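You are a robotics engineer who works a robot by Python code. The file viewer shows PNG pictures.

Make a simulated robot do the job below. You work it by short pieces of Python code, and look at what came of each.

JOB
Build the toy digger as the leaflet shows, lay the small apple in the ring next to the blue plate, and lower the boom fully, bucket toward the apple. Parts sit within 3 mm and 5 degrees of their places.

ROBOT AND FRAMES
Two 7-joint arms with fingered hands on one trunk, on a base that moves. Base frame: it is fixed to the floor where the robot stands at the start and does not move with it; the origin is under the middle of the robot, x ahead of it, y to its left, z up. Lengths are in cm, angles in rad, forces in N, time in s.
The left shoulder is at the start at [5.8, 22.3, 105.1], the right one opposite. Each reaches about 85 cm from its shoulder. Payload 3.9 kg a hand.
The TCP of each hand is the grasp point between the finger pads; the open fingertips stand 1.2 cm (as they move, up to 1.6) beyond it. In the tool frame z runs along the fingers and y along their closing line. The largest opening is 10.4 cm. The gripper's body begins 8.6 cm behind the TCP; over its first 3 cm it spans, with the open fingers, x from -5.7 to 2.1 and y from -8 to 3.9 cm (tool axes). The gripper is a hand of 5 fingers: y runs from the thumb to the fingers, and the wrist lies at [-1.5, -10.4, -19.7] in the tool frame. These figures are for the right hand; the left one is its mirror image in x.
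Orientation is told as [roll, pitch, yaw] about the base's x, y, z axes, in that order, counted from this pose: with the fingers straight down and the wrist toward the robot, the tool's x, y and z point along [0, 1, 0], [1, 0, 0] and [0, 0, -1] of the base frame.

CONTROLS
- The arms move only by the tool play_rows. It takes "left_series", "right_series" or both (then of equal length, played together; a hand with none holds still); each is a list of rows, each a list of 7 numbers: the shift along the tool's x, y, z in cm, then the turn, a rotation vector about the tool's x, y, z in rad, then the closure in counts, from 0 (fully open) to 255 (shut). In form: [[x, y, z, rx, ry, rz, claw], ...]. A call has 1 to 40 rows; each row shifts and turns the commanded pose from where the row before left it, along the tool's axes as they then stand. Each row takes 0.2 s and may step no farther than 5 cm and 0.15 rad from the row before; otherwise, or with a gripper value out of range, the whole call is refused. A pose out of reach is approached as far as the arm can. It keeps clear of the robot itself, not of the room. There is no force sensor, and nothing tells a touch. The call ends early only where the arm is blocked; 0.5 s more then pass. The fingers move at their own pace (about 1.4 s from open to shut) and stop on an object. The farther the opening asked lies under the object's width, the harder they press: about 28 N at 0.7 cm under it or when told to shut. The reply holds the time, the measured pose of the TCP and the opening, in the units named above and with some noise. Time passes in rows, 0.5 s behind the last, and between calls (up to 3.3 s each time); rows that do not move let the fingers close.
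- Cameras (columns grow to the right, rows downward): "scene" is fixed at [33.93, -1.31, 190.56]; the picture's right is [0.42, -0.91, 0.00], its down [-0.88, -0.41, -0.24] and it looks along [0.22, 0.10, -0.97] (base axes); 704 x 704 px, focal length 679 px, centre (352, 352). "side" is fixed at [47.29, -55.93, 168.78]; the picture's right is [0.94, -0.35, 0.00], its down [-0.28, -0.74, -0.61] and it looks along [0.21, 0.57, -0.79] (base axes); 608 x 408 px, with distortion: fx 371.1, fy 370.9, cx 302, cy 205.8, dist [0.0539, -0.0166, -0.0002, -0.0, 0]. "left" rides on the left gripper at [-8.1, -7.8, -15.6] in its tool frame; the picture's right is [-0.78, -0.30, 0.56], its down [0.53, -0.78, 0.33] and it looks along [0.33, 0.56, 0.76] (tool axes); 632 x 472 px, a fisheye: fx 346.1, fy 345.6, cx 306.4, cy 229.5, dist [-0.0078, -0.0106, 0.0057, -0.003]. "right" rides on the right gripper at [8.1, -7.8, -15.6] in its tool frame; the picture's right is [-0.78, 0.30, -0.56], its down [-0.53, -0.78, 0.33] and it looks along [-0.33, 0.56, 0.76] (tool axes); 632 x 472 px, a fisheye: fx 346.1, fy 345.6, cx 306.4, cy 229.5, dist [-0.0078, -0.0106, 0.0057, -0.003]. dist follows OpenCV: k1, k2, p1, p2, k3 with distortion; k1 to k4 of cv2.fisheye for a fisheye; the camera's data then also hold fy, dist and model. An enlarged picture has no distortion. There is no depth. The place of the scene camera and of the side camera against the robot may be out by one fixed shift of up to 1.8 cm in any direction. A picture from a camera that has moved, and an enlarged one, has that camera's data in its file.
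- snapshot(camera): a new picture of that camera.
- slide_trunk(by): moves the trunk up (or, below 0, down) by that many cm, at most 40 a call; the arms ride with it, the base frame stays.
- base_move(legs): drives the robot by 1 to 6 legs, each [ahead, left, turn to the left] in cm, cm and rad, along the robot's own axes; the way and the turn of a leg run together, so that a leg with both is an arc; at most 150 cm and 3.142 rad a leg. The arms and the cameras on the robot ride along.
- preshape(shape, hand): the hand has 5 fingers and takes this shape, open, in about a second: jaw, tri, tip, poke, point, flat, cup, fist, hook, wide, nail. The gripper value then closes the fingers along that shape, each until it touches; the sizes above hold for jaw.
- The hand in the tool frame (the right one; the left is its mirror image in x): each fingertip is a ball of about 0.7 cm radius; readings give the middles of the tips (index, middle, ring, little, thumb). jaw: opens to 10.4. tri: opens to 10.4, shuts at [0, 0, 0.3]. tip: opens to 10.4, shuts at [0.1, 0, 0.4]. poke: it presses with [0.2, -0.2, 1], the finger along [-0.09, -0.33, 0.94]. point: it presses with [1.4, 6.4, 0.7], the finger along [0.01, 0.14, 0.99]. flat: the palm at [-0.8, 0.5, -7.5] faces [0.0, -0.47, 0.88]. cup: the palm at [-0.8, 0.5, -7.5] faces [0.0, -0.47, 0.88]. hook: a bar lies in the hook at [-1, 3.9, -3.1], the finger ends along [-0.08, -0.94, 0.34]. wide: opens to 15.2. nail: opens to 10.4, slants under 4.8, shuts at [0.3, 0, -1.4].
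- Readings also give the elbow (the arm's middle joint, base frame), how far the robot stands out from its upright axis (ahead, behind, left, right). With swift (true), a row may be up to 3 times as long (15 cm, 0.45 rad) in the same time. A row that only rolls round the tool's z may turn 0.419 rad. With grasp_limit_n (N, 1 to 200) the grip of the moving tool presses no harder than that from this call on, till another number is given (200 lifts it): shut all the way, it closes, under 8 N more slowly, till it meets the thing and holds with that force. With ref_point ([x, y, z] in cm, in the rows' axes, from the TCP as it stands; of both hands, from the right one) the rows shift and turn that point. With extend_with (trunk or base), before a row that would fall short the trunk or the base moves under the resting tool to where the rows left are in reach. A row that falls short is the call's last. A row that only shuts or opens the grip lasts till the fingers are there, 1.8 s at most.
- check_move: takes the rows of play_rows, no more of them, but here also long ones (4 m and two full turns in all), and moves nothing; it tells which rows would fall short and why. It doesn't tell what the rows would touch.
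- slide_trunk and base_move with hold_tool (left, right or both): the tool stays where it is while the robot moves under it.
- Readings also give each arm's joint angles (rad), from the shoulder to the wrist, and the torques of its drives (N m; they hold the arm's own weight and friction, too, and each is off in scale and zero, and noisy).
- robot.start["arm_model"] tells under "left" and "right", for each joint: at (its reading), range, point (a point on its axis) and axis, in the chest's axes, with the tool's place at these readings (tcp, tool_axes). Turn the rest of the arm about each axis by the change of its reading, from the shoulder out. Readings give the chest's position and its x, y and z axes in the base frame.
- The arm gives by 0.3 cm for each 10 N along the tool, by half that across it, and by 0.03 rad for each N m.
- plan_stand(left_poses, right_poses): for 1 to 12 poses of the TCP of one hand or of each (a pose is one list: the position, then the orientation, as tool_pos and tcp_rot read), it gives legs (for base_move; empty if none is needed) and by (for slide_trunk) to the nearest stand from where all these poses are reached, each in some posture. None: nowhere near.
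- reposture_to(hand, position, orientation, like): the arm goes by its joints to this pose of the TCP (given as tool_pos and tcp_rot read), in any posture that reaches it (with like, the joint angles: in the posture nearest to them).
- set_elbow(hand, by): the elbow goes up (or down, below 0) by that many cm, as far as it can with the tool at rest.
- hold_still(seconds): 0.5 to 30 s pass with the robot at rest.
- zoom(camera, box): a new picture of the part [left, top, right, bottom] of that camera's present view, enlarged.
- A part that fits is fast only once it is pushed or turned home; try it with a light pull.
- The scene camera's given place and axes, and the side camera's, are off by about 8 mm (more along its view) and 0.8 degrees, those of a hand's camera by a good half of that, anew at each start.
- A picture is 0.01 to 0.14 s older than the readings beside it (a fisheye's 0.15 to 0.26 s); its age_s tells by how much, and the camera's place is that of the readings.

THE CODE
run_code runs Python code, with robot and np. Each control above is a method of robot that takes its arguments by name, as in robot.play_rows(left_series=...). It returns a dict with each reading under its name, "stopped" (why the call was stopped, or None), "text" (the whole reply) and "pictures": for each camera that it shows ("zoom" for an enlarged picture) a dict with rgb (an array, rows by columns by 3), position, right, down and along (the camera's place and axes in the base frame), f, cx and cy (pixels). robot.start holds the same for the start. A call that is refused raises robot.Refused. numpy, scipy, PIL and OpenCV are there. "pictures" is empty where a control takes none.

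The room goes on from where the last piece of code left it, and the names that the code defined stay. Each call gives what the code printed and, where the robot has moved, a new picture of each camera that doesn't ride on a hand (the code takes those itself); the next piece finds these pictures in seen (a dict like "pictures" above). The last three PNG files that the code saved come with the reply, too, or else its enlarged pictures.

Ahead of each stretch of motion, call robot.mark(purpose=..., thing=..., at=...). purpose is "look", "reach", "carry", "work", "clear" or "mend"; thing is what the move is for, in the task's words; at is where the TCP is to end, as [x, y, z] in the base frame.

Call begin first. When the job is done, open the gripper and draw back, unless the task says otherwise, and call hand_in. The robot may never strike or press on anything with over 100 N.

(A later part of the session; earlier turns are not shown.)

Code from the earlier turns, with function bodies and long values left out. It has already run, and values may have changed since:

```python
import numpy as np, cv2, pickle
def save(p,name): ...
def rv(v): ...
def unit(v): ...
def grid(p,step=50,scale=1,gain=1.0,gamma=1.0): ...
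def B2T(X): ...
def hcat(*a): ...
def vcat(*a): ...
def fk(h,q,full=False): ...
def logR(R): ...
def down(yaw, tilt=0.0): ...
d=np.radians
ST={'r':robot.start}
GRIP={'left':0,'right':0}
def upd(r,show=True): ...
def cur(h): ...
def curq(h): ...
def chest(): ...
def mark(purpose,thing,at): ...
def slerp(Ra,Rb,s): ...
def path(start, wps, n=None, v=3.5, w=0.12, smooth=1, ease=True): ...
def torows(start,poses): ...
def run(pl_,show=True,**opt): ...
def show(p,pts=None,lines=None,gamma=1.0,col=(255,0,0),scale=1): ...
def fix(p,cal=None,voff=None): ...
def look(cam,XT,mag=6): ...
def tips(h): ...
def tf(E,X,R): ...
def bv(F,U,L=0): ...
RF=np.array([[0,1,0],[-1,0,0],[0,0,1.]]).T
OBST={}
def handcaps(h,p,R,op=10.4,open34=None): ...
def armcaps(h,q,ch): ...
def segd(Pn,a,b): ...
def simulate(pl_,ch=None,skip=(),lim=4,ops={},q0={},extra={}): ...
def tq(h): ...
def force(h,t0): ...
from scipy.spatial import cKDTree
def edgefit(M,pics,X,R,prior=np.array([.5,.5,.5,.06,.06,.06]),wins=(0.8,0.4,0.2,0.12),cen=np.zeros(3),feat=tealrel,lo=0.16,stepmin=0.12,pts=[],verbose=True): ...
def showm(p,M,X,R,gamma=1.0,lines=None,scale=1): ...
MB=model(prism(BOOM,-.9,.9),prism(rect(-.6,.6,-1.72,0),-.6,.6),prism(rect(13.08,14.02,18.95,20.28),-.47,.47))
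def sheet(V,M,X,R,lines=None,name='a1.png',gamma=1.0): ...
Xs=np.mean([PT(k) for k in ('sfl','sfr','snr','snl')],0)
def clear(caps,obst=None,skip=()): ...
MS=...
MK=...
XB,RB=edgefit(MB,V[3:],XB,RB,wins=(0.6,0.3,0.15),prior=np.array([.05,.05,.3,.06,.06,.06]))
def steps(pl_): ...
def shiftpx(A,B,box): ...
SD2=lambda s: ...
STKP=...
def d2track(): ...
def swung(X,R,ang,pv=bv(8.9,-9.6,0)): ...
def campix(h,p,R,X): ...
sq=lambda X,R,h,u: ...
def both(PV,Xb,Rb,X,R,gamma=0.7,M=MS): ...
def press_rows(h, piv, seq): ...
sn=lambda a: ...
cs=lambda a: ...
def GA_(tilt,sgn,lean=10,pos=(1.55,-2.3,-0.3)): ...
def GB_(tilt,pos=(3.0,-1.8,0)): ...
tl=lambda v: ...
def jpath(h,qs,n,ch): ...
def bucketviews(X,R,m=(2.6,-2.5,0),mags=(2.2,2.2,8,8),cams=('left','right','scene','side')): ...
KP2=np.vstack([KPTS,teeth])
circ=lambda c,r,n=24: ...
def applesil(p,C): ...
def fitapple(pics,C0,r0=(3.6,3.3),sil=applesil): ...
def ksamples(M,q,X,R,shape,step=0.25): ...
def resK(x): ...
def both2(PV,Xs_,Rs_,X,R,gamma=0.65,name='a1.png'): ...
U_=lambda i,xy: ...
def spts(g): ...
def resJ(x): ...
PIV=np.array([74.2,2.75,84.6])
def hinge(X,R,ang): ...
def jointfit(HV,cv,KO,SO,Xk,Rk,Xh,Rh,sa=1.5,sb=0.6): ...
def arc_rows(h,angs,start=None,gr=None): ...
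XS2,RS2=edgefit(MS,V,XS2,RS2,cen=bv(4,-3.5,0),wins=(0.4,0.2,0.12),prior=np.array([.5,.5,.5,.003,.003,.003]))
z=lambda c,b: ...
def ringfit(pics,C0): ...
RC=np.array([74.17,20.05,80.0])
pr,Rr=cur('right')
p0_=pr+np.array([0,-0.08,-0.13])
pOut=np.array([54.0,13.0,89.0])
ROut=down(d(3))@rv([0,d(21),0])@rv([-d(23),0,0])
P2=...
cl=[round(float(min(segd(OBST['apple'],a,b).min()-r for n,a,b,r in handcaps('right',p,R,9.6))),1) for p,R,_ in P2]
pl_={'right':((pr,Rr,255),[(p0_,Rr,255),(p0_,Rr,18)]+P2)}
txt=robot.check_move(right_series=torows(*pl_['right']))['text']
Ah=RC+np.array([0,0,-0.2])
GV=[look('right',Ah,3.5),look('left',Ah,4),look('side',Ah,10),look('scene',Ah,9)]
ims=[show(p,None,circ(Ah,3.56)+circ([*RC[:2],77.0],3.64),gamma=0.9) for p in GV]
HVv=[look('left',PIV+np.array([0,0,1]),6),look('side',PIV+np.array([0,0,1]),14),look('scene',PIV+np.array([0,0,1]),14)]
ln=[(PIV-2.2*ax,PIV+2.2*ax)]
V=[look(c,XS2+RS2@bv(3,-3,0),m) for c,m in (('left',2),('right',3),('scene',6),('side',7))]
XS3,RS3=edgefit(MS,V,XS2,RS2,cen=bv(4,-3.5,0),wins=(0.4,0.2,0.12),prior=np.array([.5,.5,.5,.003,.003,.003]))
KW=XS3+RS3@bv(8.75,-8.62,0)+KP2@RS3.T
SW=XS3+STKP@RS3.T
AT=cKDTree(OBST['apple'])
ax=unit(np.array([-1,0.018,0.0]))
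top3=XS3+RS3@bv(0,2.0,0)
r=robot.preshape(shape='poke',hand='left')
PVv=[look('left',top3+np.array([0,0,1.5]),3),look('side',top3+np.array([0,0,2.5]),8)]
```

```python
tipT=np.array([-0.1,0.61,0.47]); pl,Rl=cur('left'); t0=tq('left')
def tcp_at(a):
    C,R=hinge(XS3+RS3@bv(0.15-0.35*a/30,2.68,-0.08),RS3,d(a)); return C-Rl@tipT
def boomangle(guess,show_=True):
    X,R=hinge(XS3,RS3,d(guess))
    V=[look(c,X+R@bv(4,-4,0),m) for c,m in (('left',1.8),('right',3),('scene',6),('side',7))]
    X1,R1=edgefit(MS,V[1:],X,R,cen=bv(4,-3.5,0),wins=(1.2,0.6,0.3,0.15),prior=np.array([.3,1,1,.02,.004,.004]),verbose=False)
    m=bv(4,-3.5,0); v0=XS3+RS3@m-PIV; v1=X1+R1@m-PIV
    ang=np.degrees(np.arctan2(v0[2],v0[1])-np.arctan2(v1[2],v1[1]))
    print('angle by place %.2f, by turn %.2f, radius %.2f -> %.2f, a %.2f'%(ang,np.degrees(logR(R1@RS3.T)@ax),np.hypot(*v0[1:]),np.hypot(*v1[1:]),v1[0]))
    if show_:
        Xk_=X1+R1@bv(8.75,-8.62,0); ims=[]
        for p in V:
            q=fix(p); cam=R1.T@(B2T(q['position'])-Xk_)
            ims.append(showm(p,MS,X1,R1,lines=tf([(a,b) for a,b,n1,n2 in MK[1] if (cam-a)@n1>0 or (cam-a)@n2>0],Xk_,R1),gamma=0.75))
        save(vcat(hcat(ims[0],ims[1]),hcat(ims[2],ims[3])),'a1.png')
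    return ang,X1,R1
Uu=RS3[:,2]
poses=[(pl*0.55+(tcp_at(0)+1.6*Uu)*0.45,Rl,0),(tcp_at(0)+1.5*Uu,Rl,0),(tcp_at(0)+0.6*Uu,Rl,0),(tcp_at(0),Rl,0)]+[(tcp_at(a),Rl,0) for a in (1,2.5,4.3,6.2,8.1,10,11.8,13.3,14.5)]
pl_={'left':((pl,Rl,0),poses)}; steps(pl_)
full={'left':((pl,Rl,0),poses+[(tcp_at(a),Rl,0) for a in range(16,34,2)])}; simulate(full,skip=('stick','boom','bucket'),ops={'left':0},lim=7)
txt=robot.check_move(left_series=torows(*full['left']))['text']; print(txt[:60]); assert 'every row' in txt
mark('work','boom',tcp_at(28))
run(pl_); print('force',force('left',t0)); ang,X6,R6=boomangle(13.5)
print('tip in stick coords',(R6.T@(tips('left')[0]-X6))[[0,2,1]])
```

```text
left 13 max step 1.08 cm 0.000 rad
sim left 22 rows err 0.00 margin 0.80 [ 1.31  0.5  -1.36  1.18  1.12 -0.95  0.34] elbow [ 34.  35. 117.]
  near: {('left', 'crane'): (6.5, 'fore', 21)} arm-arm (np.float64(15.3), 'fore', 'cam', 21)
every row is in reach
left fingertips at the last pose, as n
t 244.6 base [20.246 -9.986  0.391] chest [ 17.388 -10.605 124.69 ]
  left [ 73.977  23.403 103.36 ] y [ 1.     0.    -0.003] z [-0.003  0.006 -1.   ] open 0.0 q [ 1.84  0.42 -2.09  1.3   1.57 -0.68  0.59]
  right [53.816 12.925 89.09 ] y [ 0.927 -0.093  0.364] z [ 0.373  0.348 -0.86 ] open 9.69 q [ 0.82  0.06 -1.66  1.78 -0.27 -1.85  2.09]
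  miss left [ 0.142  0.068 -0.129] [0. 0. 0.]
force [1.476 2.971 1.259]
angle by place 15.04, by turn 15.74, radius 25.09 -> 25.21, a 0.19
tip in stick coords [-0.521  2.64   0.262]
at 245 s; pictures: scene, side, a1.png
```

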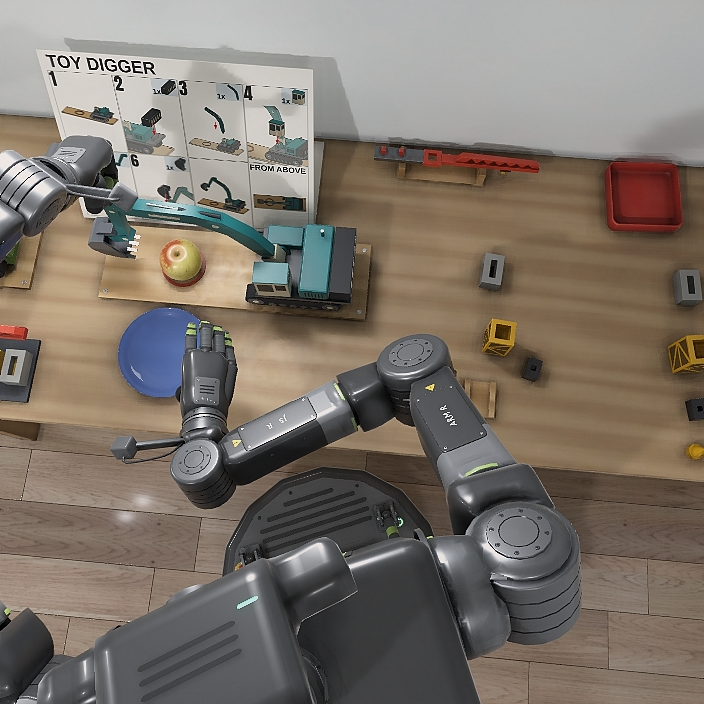

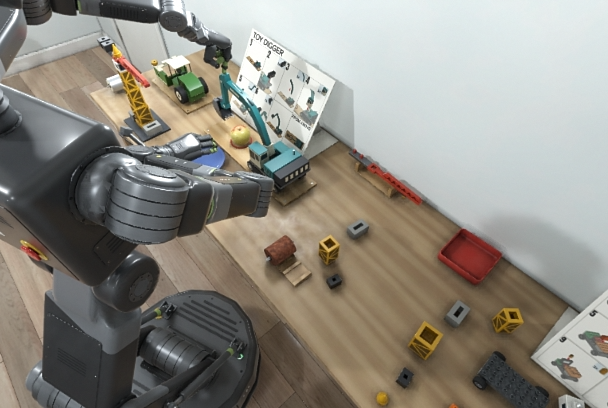

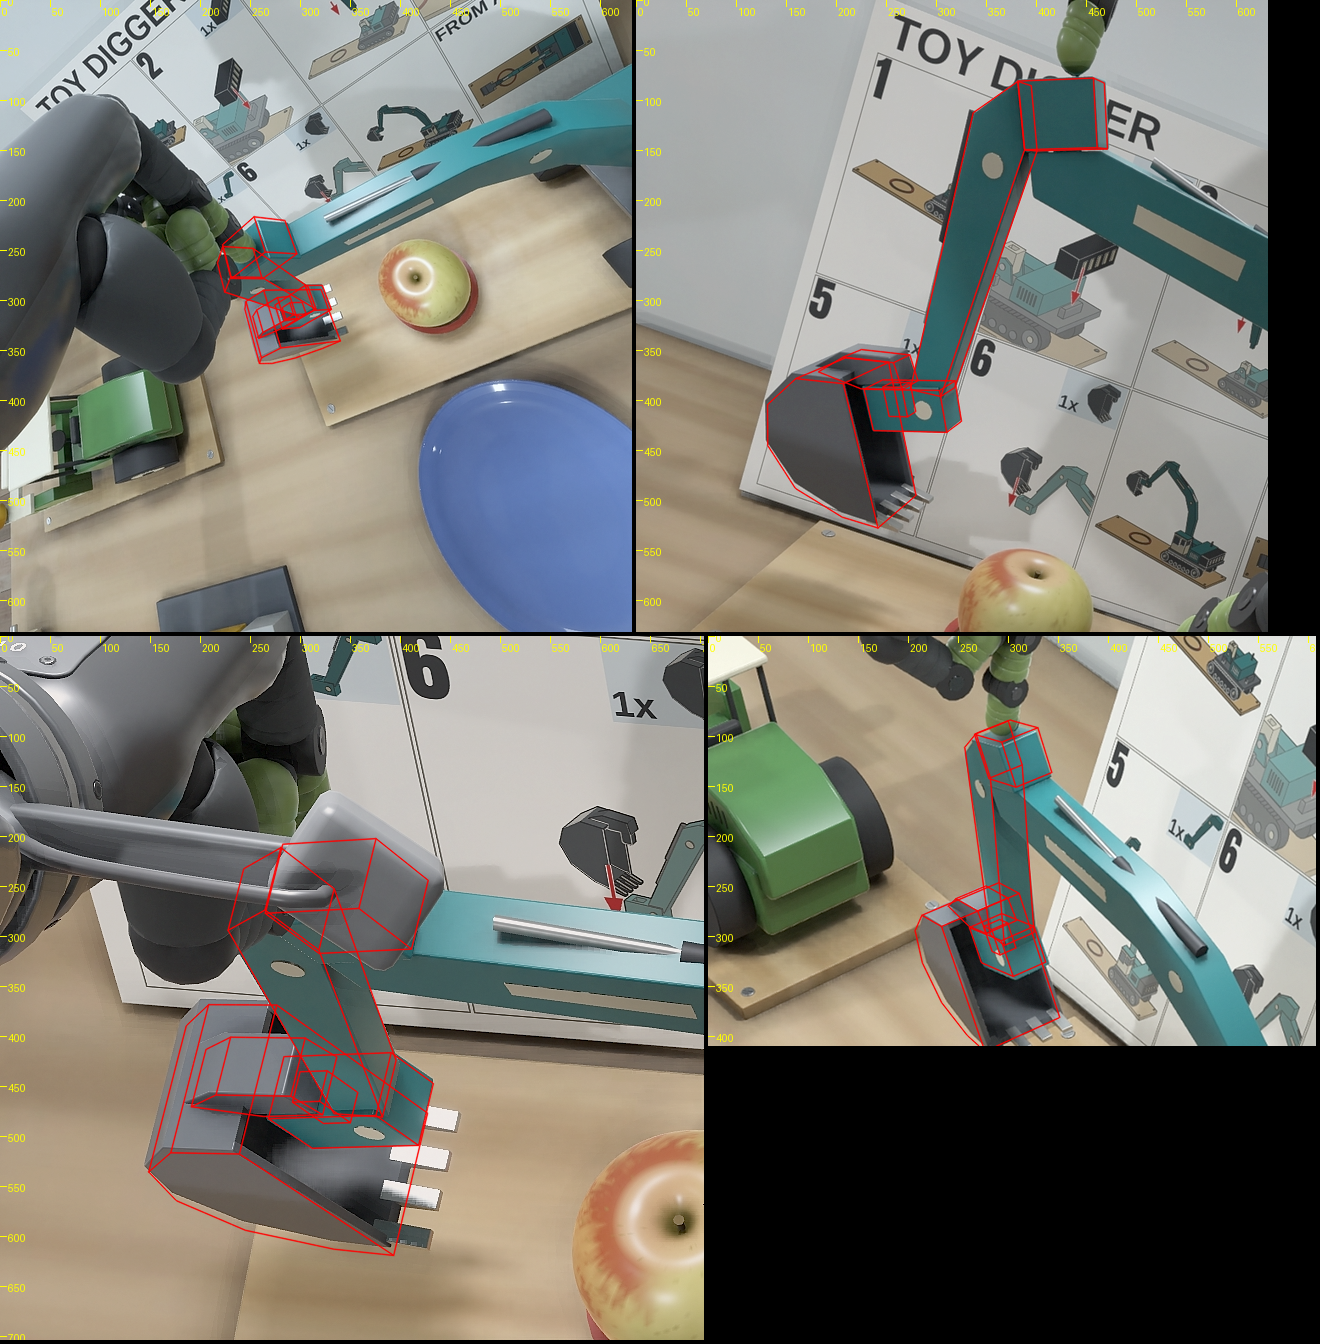

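```python
ACMD=14.5
def push_to(a1,fix_=(0,0),step=1.8):
    global ACMD,CORR
    n=max(2,int(np.ceil((a1-ACMD)/step))); As=np.linspace(ACMD,a1,n+1); P=[]
    for i,a in enumerate(As):
        R=rv(ax*d(a))@RS3; c=CORR+np.array(fix_)*i/n; P.append((tcp_at(a)+R@bv(c[0],0,c[1]),Rl,0))
    CORR=CORR+np.array(fix_); ACMD=a1
    pl_={'left':(P[0],P[1:])}; run(pl_); print('force',force('left',t0))
CORR=np.zeros(2)
push_to(20.5,(0.25,-0.12)); ang,X6,R6=boomangle(21)
print('tip in stick coords',(R6.T@(tips('left')[0]-X6))[[0,2,1]])
```

```text
t 245.8 base [20.246 -9.986  0.391] chest [ 17.326 -10.657 124.57 ]
  left [ 74.068  25.247 101.02 ] y [ 1.    -0.    -0.003] z [-0.003  0.002 -1.   ] open 0.0 q [ 1.8   0.43 -2.11  1.25  1.59 -0.64  0.53]
  right [53.807 12.96  89.11 ] y [ 0.927 -0.091  0.364] z [ 0.372  0.348 -0.86 ] open 9.69 q [ 0.82  0.06 -1.66  1.78 -0.27 -1.85  2.09]
  miss left [ 0.076 -0.062 -0.154] [-0.004  0.    -0.001]
force [0.71  1.885 0.075]
angle by place 21.03, by turn 22.10, radius 25.09 -> 25.28, a 0.16
tip in stick coords [-0.454  2.58   0.12 ]
at 246 s; pictures: scene, side, a1.png
```

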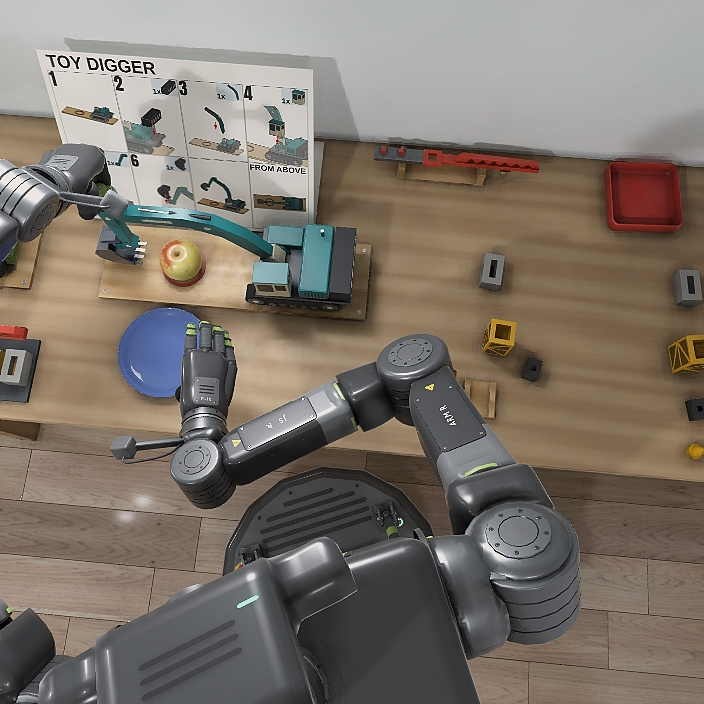

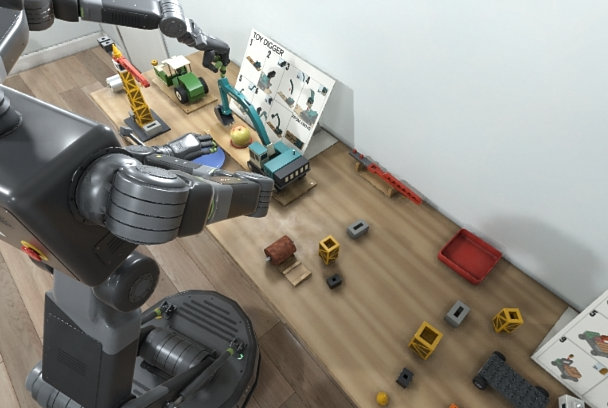

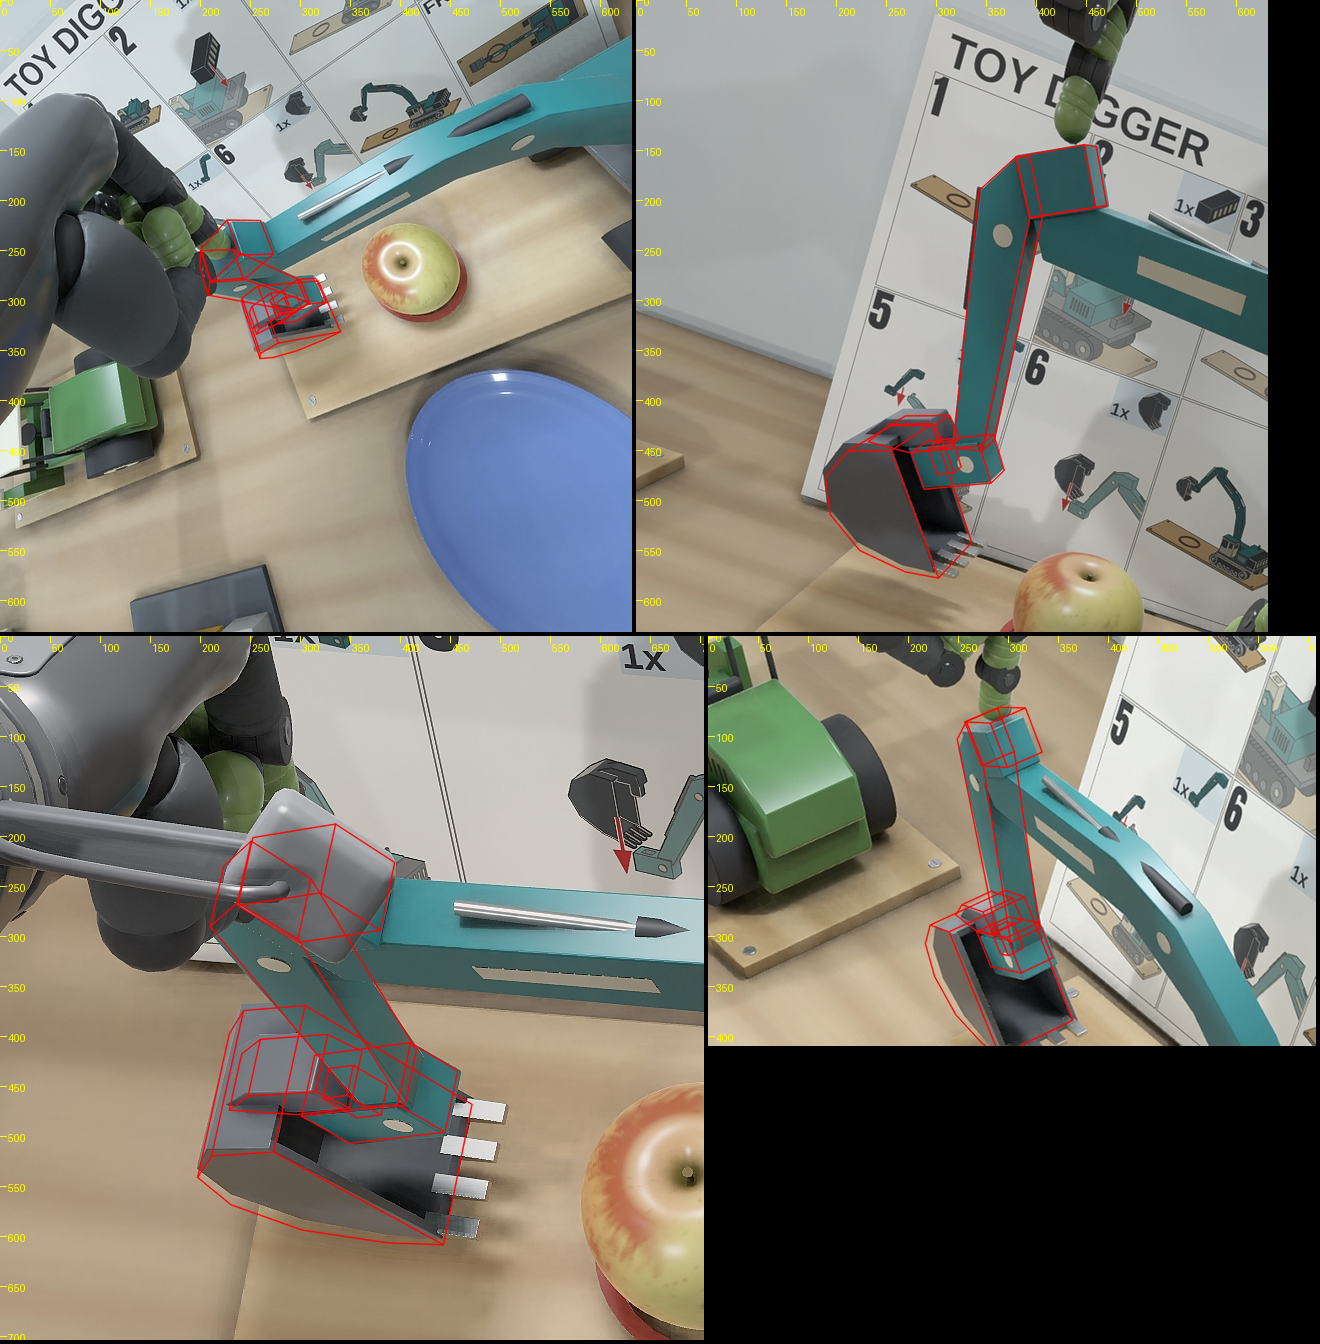

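```python
push_to(26.5,(0.15,0),step=1.5); ang,X6,R6=boomangle(26.5)
print('tip in stick coords',(R6.T@(tips('left')[0]-X6))[[0,2,1]])
```

```text
t 247.1 base [20.246 -9.986  0.391] chest [ 17.289 -10.643 124.57 ]
  left [74.254 26.918 98.99 ] y [1.    0.    0.006] z [ 0.006  0.002 -1.   ] open 0.0 q [ 1.75  0.44 -2.09  1.21  1.59 -0.61  0.48]
  right [53.784 12.926 89.11 ] y [ 0.927 -0.091  0.364] z [ 0.372  0.348 -0.86 ] open 9.69 q [ 0.82  0.06 -1.66  1.78 -0.27 -1.85  2.09]
  miss left [ 0.233 -0.02   0.293] [-0.004 -0.009 -0.   ]
force [0.492 2.77  8.732]
angle by place 26.28, by turn 26.82, radius 25.09 -> 25.31, a 0.28
tip in stick coords [-0.171  2.771  0.011]
at 247 s; pictures: scene, side, a1.png
```

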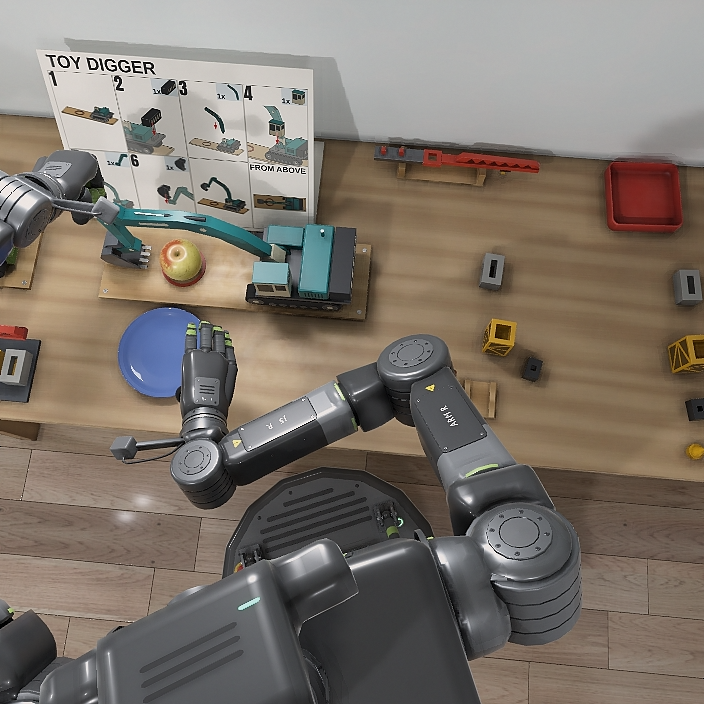

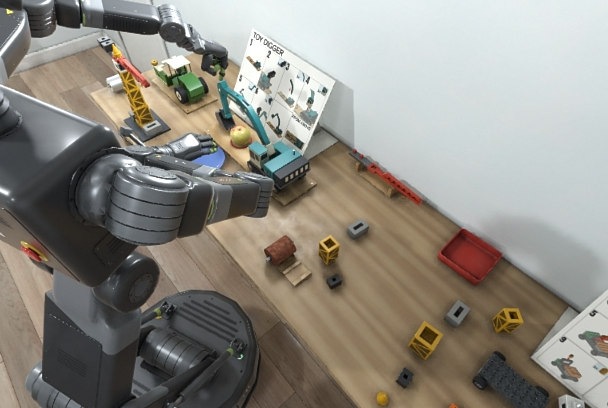

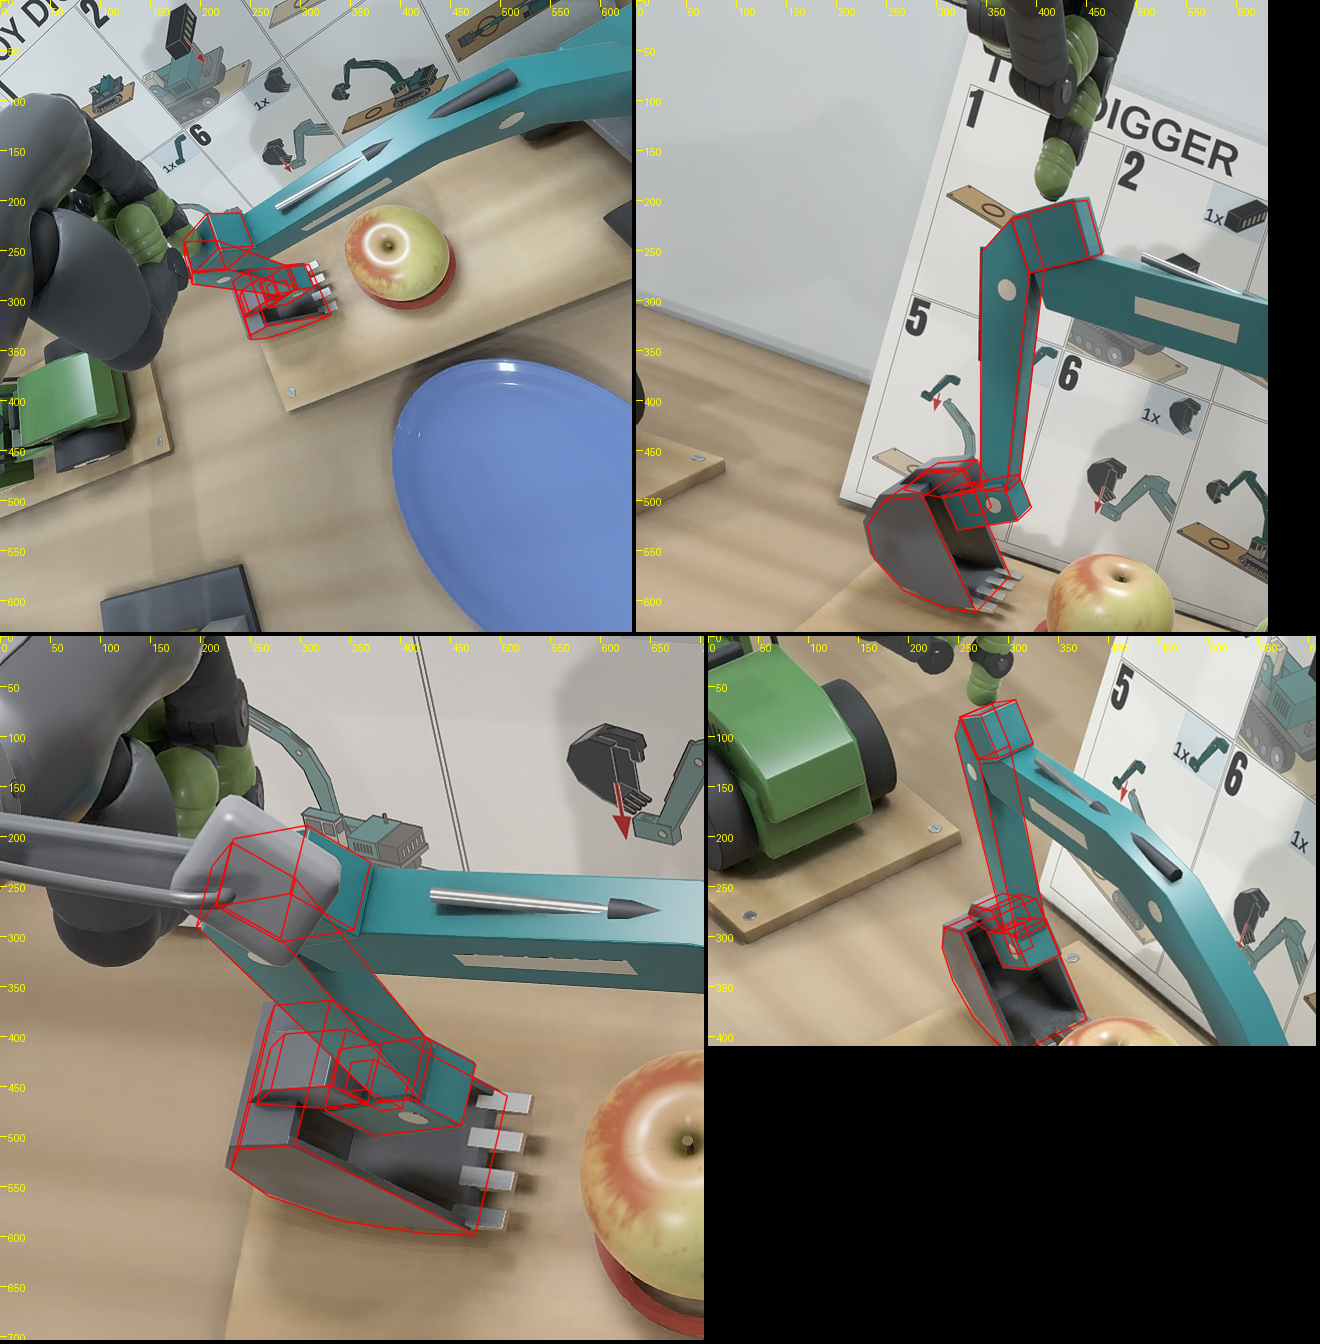

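```python
XKl=X6+R6@bv(8.75,-8.62,0); cB=XKl+R6@bv(1,-3,0)
refS=look('scene',cB,9); refD=look('side',cB,11)
push_to(27.6,(0,0),step=0.6)
nS=look('scene',cB,9); nD=look('side',cB,11)
print('scene px',shiftpx(refS,nS,(380,330,560,560)),'side px',shiftpx(refD,nD,(240,90,380,260)))
ang,X7,R7=boomangle(26.5,False)
save(hcat(grid(refS),grid(nS),grid(look('right',cB,5),gamma=0.75)),'a1.png')
```

```text
t 247.9 base [20.246 -9.986  0.393] chest [ 17.263 -10.655 124.57 ]
  left [74.331 27.209 98.92 ] y [1.    0.001 0.01 ] z [ 0.01   0.003 -1.   ] open 0.0 q [ 1.74  0.44 -2.09  1.2   1.59 -0.6   0.46]
  right [53.793 12.923 89.12 ] y [ 0.927 -0.093  0.364] z [ 0.373  0.348 -0.86 ] open 9.69 q [ 0.82  0.06 -1.66  1.78 -0.27 -1.85  2.09]
  miss left [0.306 0.025 0.681] [-0.003 -0.013  0.001]
force [ 3.108  3.192 12.33 ]
scene px [0.33 0.16 1.  ] side px [0.02 0.09 1.  ]
angle by place 26.16, by turn 26.68, radius 25.09 -> 25.28, a 0.25
at 248 s; pictures: scene, side
```

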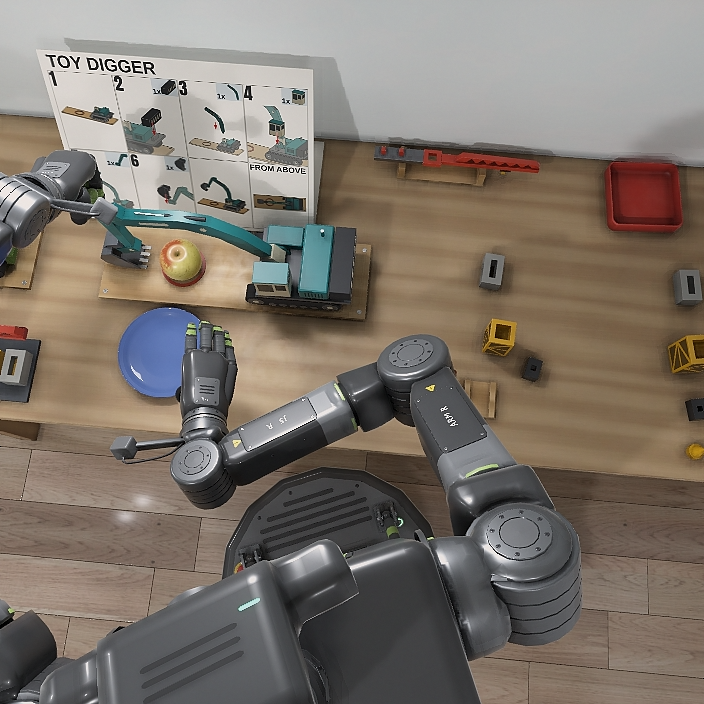

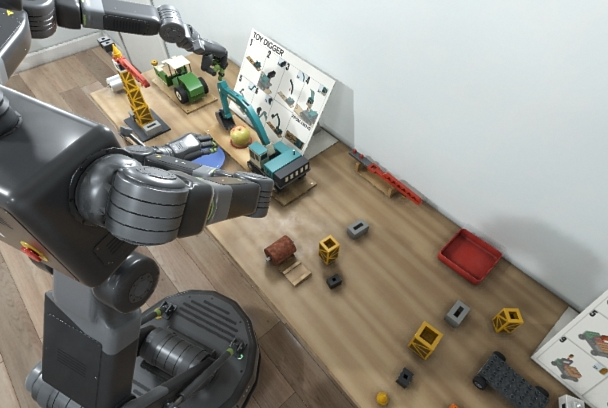

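```python
tp=tips('left')[0]; print('tip',tp,(R7.T@(tp-X7))[[0,2,1]],np.array(ST['r']['left_fingertips'])[0]); print('dtorque',(tq('left')-t0).round(2))
c,Rc=chest(); p_,R_,pts,axs=fk('left',curq('left'),True); J_=np.cross(axs,p_-pts)/100; F=force('left',t0); print('expected',(-J_@(Rc.T@F)).round(2))
print(clear(armcaps('left',curq('left'),chest()))['crane'])
save(hcat(grid(look('right',tp-np.array([0,0,0.7]),10),gamma=0.7),grid(look('side',tp-np.array([0,0,0.7]),14),gamma=0.7),grid(look('side',[54,38,108],4))),'a1.png')
```

```text
tip [74.244 26.84  98.648] [-0.029  2.791  0.124] [-0.37 -0.09  0.27]
dtorque [-8.6  -1.51 -4.61  3.93  0.59 -1.18 -0.03]
expected [-8.84 -1.56 -4.14  3.53  0.76 -1.45 -0.04]
(np.float64(10.112005049991339), 'wrist')
at 248 s; pictures: a1.png
```

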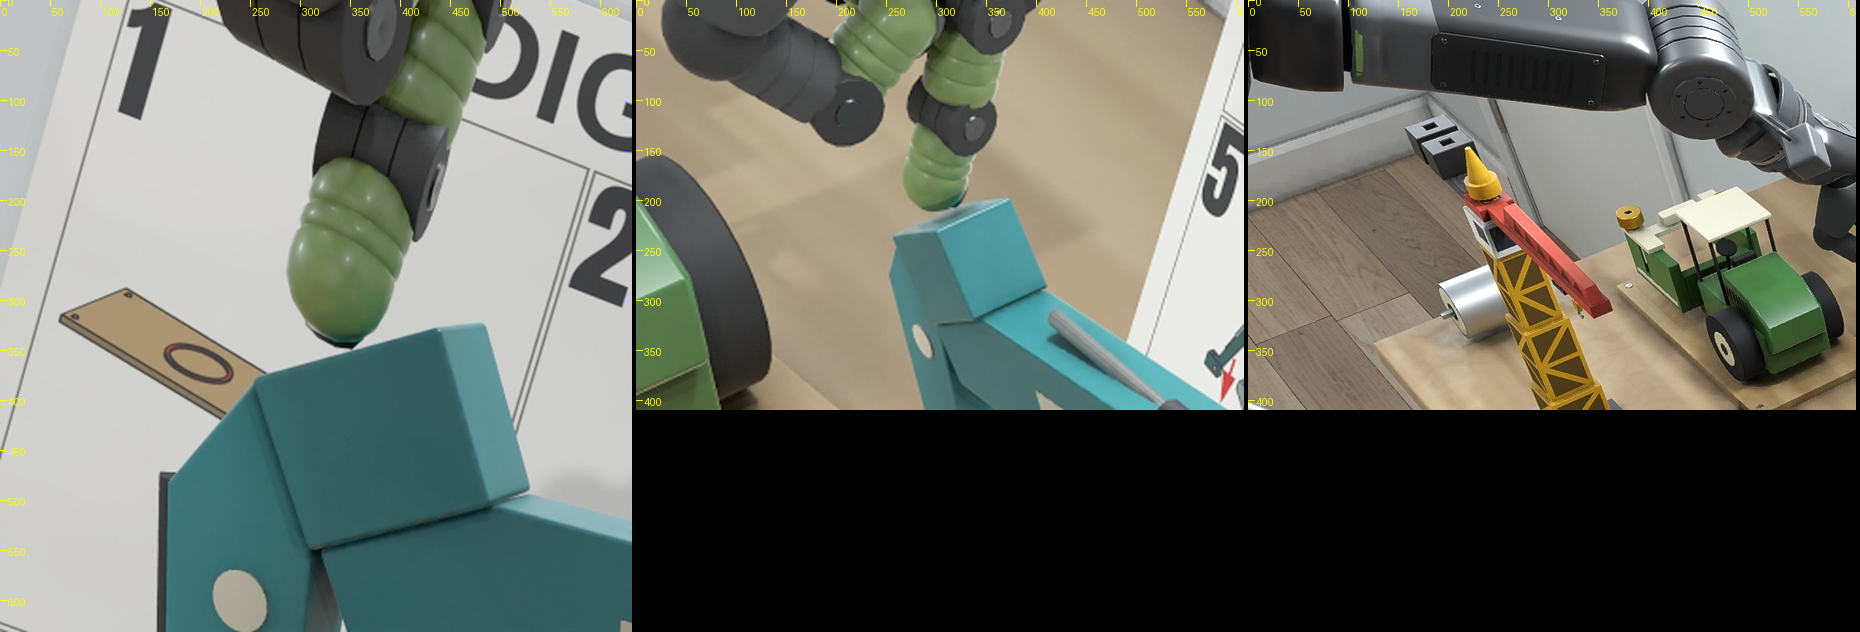

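```python
Rc_=rv(ax*d(ACMD))@RS3; pc=tcp_at(ACMD)+Rc_@bv(CORR[0],0,CORR[1]); Un=R7[:,2]
pEnd=np.array([61.0,24.0,114.0])
P2=path((pc,Rl,0),[(pc+np.array([0,0.3,3.2]),Rl,0,1.8),(np.array([70.5,26.0,108.5]),Rl,0),(pEnd,Rl,0)],v=3.0,w=0.1)
pl_={'left':((pc,Rl,0),P2)}; simulate(pl_,skip=('stick','boom','bucket'),ops={'left':0},lim=8); steps(pl_)
txt=robot.check_move(left_series=torows(*pl_['left']))['text']; print(txt[:40]); assert 'every row' in txt
mark('clear','boom',pEnd)
run(pl_)
r=robot.preshape(shape='jaw',hand='left'); upd(r,False)
nS=look('scene',cB,9); nD=look('side',cB,11)
print('scene px',shiftpx(refS,nS,(380,330,560,560)),'side px',shiftpx(refD,nD,(240,90,380,260)))
ang,X8,R8=boomangle(26.5)
```

```text
sim left 11 rows err 0.00 margin 0.69 [ 1.61  0.81 -1.32  1.82  1.28 -1.31  0.64] elbow [ 26.  41. 126.]
  near: {} arm-arm (np.float64(16.3), 'upper', 'cam', 1)
left 11 max step 2.71 cm 0.000 rad
every row is in reach
left fingertips at
t 250.5 base [20.246 -9.986  0.391] chest [ 17.317 -10.568 124.5  ]
  left [ 60.904  23.899 113.81 ] y [ 1.    -0.     0.002] z [ 0.002  0.005 -1.   ] open 0.0 q [ 2.21  0.75 -2.12  1.84  1.56 -0.86  0.72]
  right [53.806 12.929 89.12 ] y [ 0.927 -0.093  0.364] z [ 0.373  0.348 -0.86 ] open 9.69 q [ 0.82  0.06 -1.65  1.78 -0.27 -1.85  2.09]
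  miss left [-0.096 -0.101 -0.19 ] [-0.001 -0.005 -0.001]
scene px [-1.44 -0.87  1.  ] side px [-0.17 -0.47  1.  ]
angle by place 26.04, by turn 26.43, radius 25.09 -> 25.28, a 0.24
at 252 s; pictures: scene, side, a1.png
```

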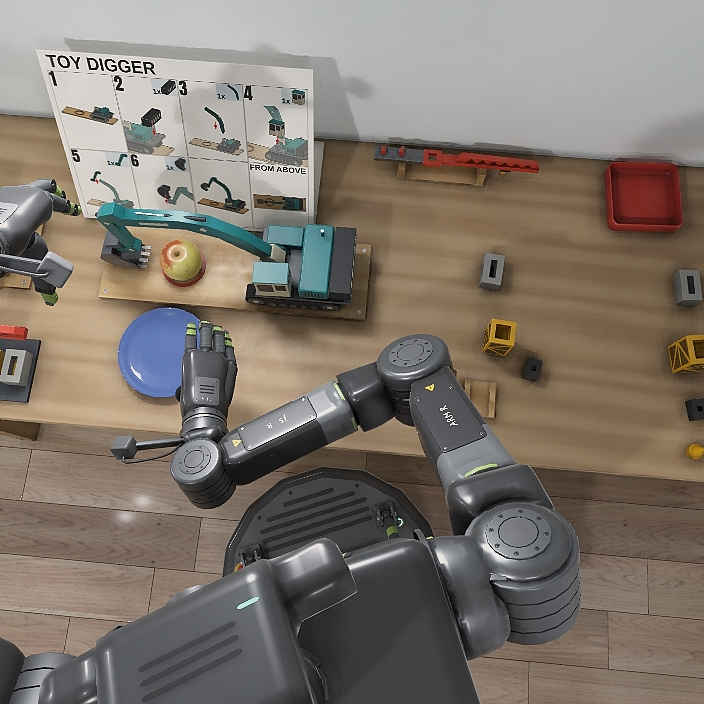

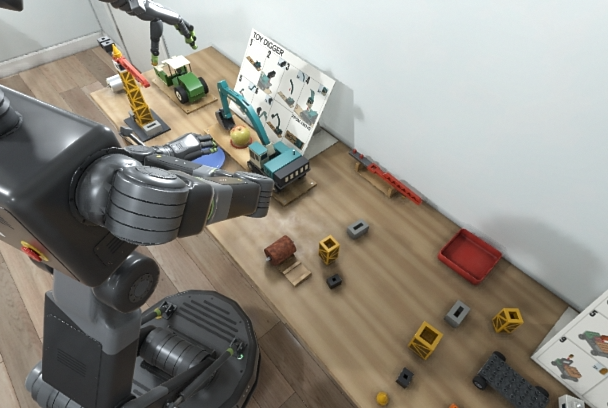

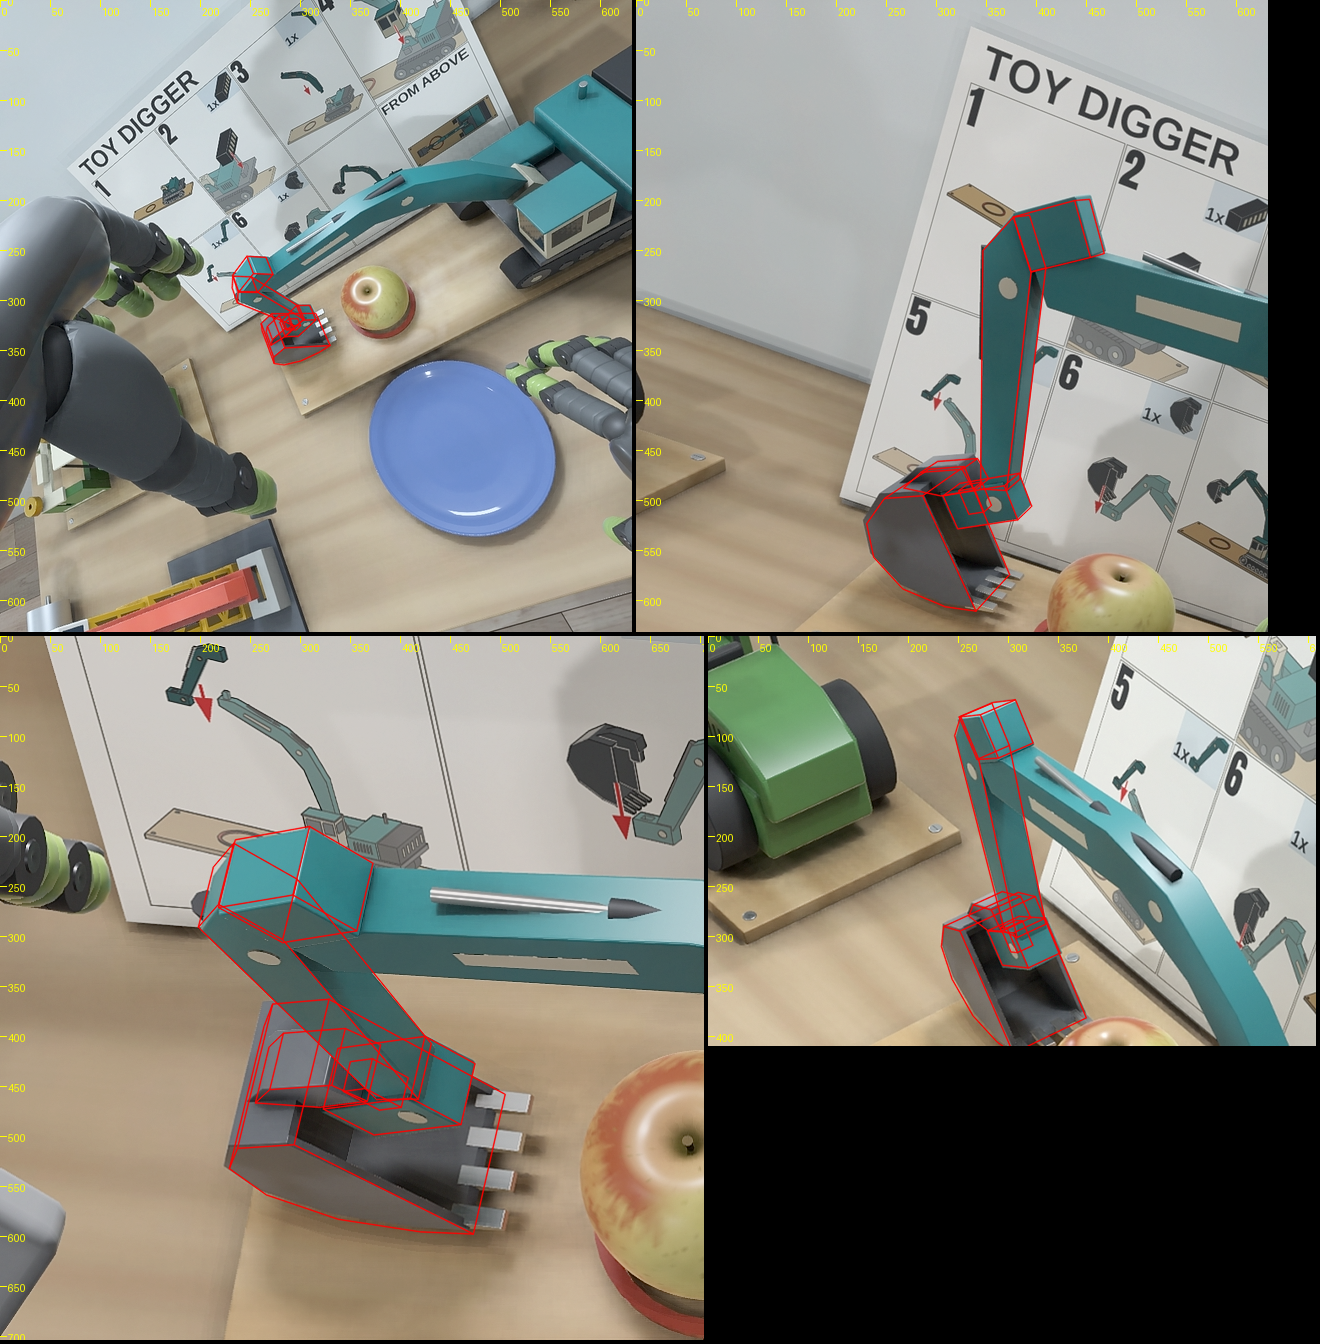

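```python
J1=[look('left',[73,0,85],5),look('side',[73,-2,85],8),look('scene',[73,-2,85],8)]
J2=[look('right',X8,8),look('right',X8+R8@bv(9,-9,0),6),look('left',Xs+np.array([0,0.8,-0.3]),10)]
save(vcat(hcat(*[grid(p,gamma=0.75) for p in J1]),hcat(*[grid(p,gamma=0.7) for p in J2])),'a1.png')
now={c:robot.snapshot(camera=c)['pictures'][c]['rgb'] for c in ('scene','side')}
df=[np.clip(np.abs(now[c].astype(int)-robot.start['pictures'][c]['rgb'].astype(int))*3,0,255).astype(np.uint8) for c in ('scene','side')]
lf=robot.zoom(camera='scene',box=[185,140,320,228])['pictures']['zoom']['rgb']
save(hcat(df[0],df[1],lf[:, :640]),'a2.png')
Xb9,Rb9=hinge(XB,RB,d(27.7)); Vb=[look(c,Xb9+Rb9@bv(6,9,0),m) for c,m in (('left',2.2),('scene',4),('side',5))]
Xb9,Rb9=edgefit(MB,Vb,Xb9,Rb9,cen=bv(6,9,0),wins=(0.6,0.3,0.15))
print('stick rel. to seat',Rb9.T@(X8-Xb9)-bv(13.55,18.95,0),np.degrees(logR(Rb9.T@R8)),'boom turn',np.degrees(logR(RF.T@Rb9)))
print('boom base in the socket frame',(rv(ax*-np.radians(30))@(Xb9-PIV)+PIV)-Xs)
```

```text
fit shift [-0.037  0.184 -0.112] turn deg [-1.08  -0.031 -0.223] [('left', 193, 0.032), ('scene', 179, 0.028), ('side', 184, 0.052)]
   sd [0.015 0.022 0.028] [0.171 0.118 0.079]
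stick rel. to seat [-0.136  0.101  0.322] [ 1.325 -0.934 -1.537] boom turn [-0.675 30.874 -1.198]
boom base in the socket frame [-0.02   0.101  0.238]
at 252 s; pictures: a1.png, a2.png
```

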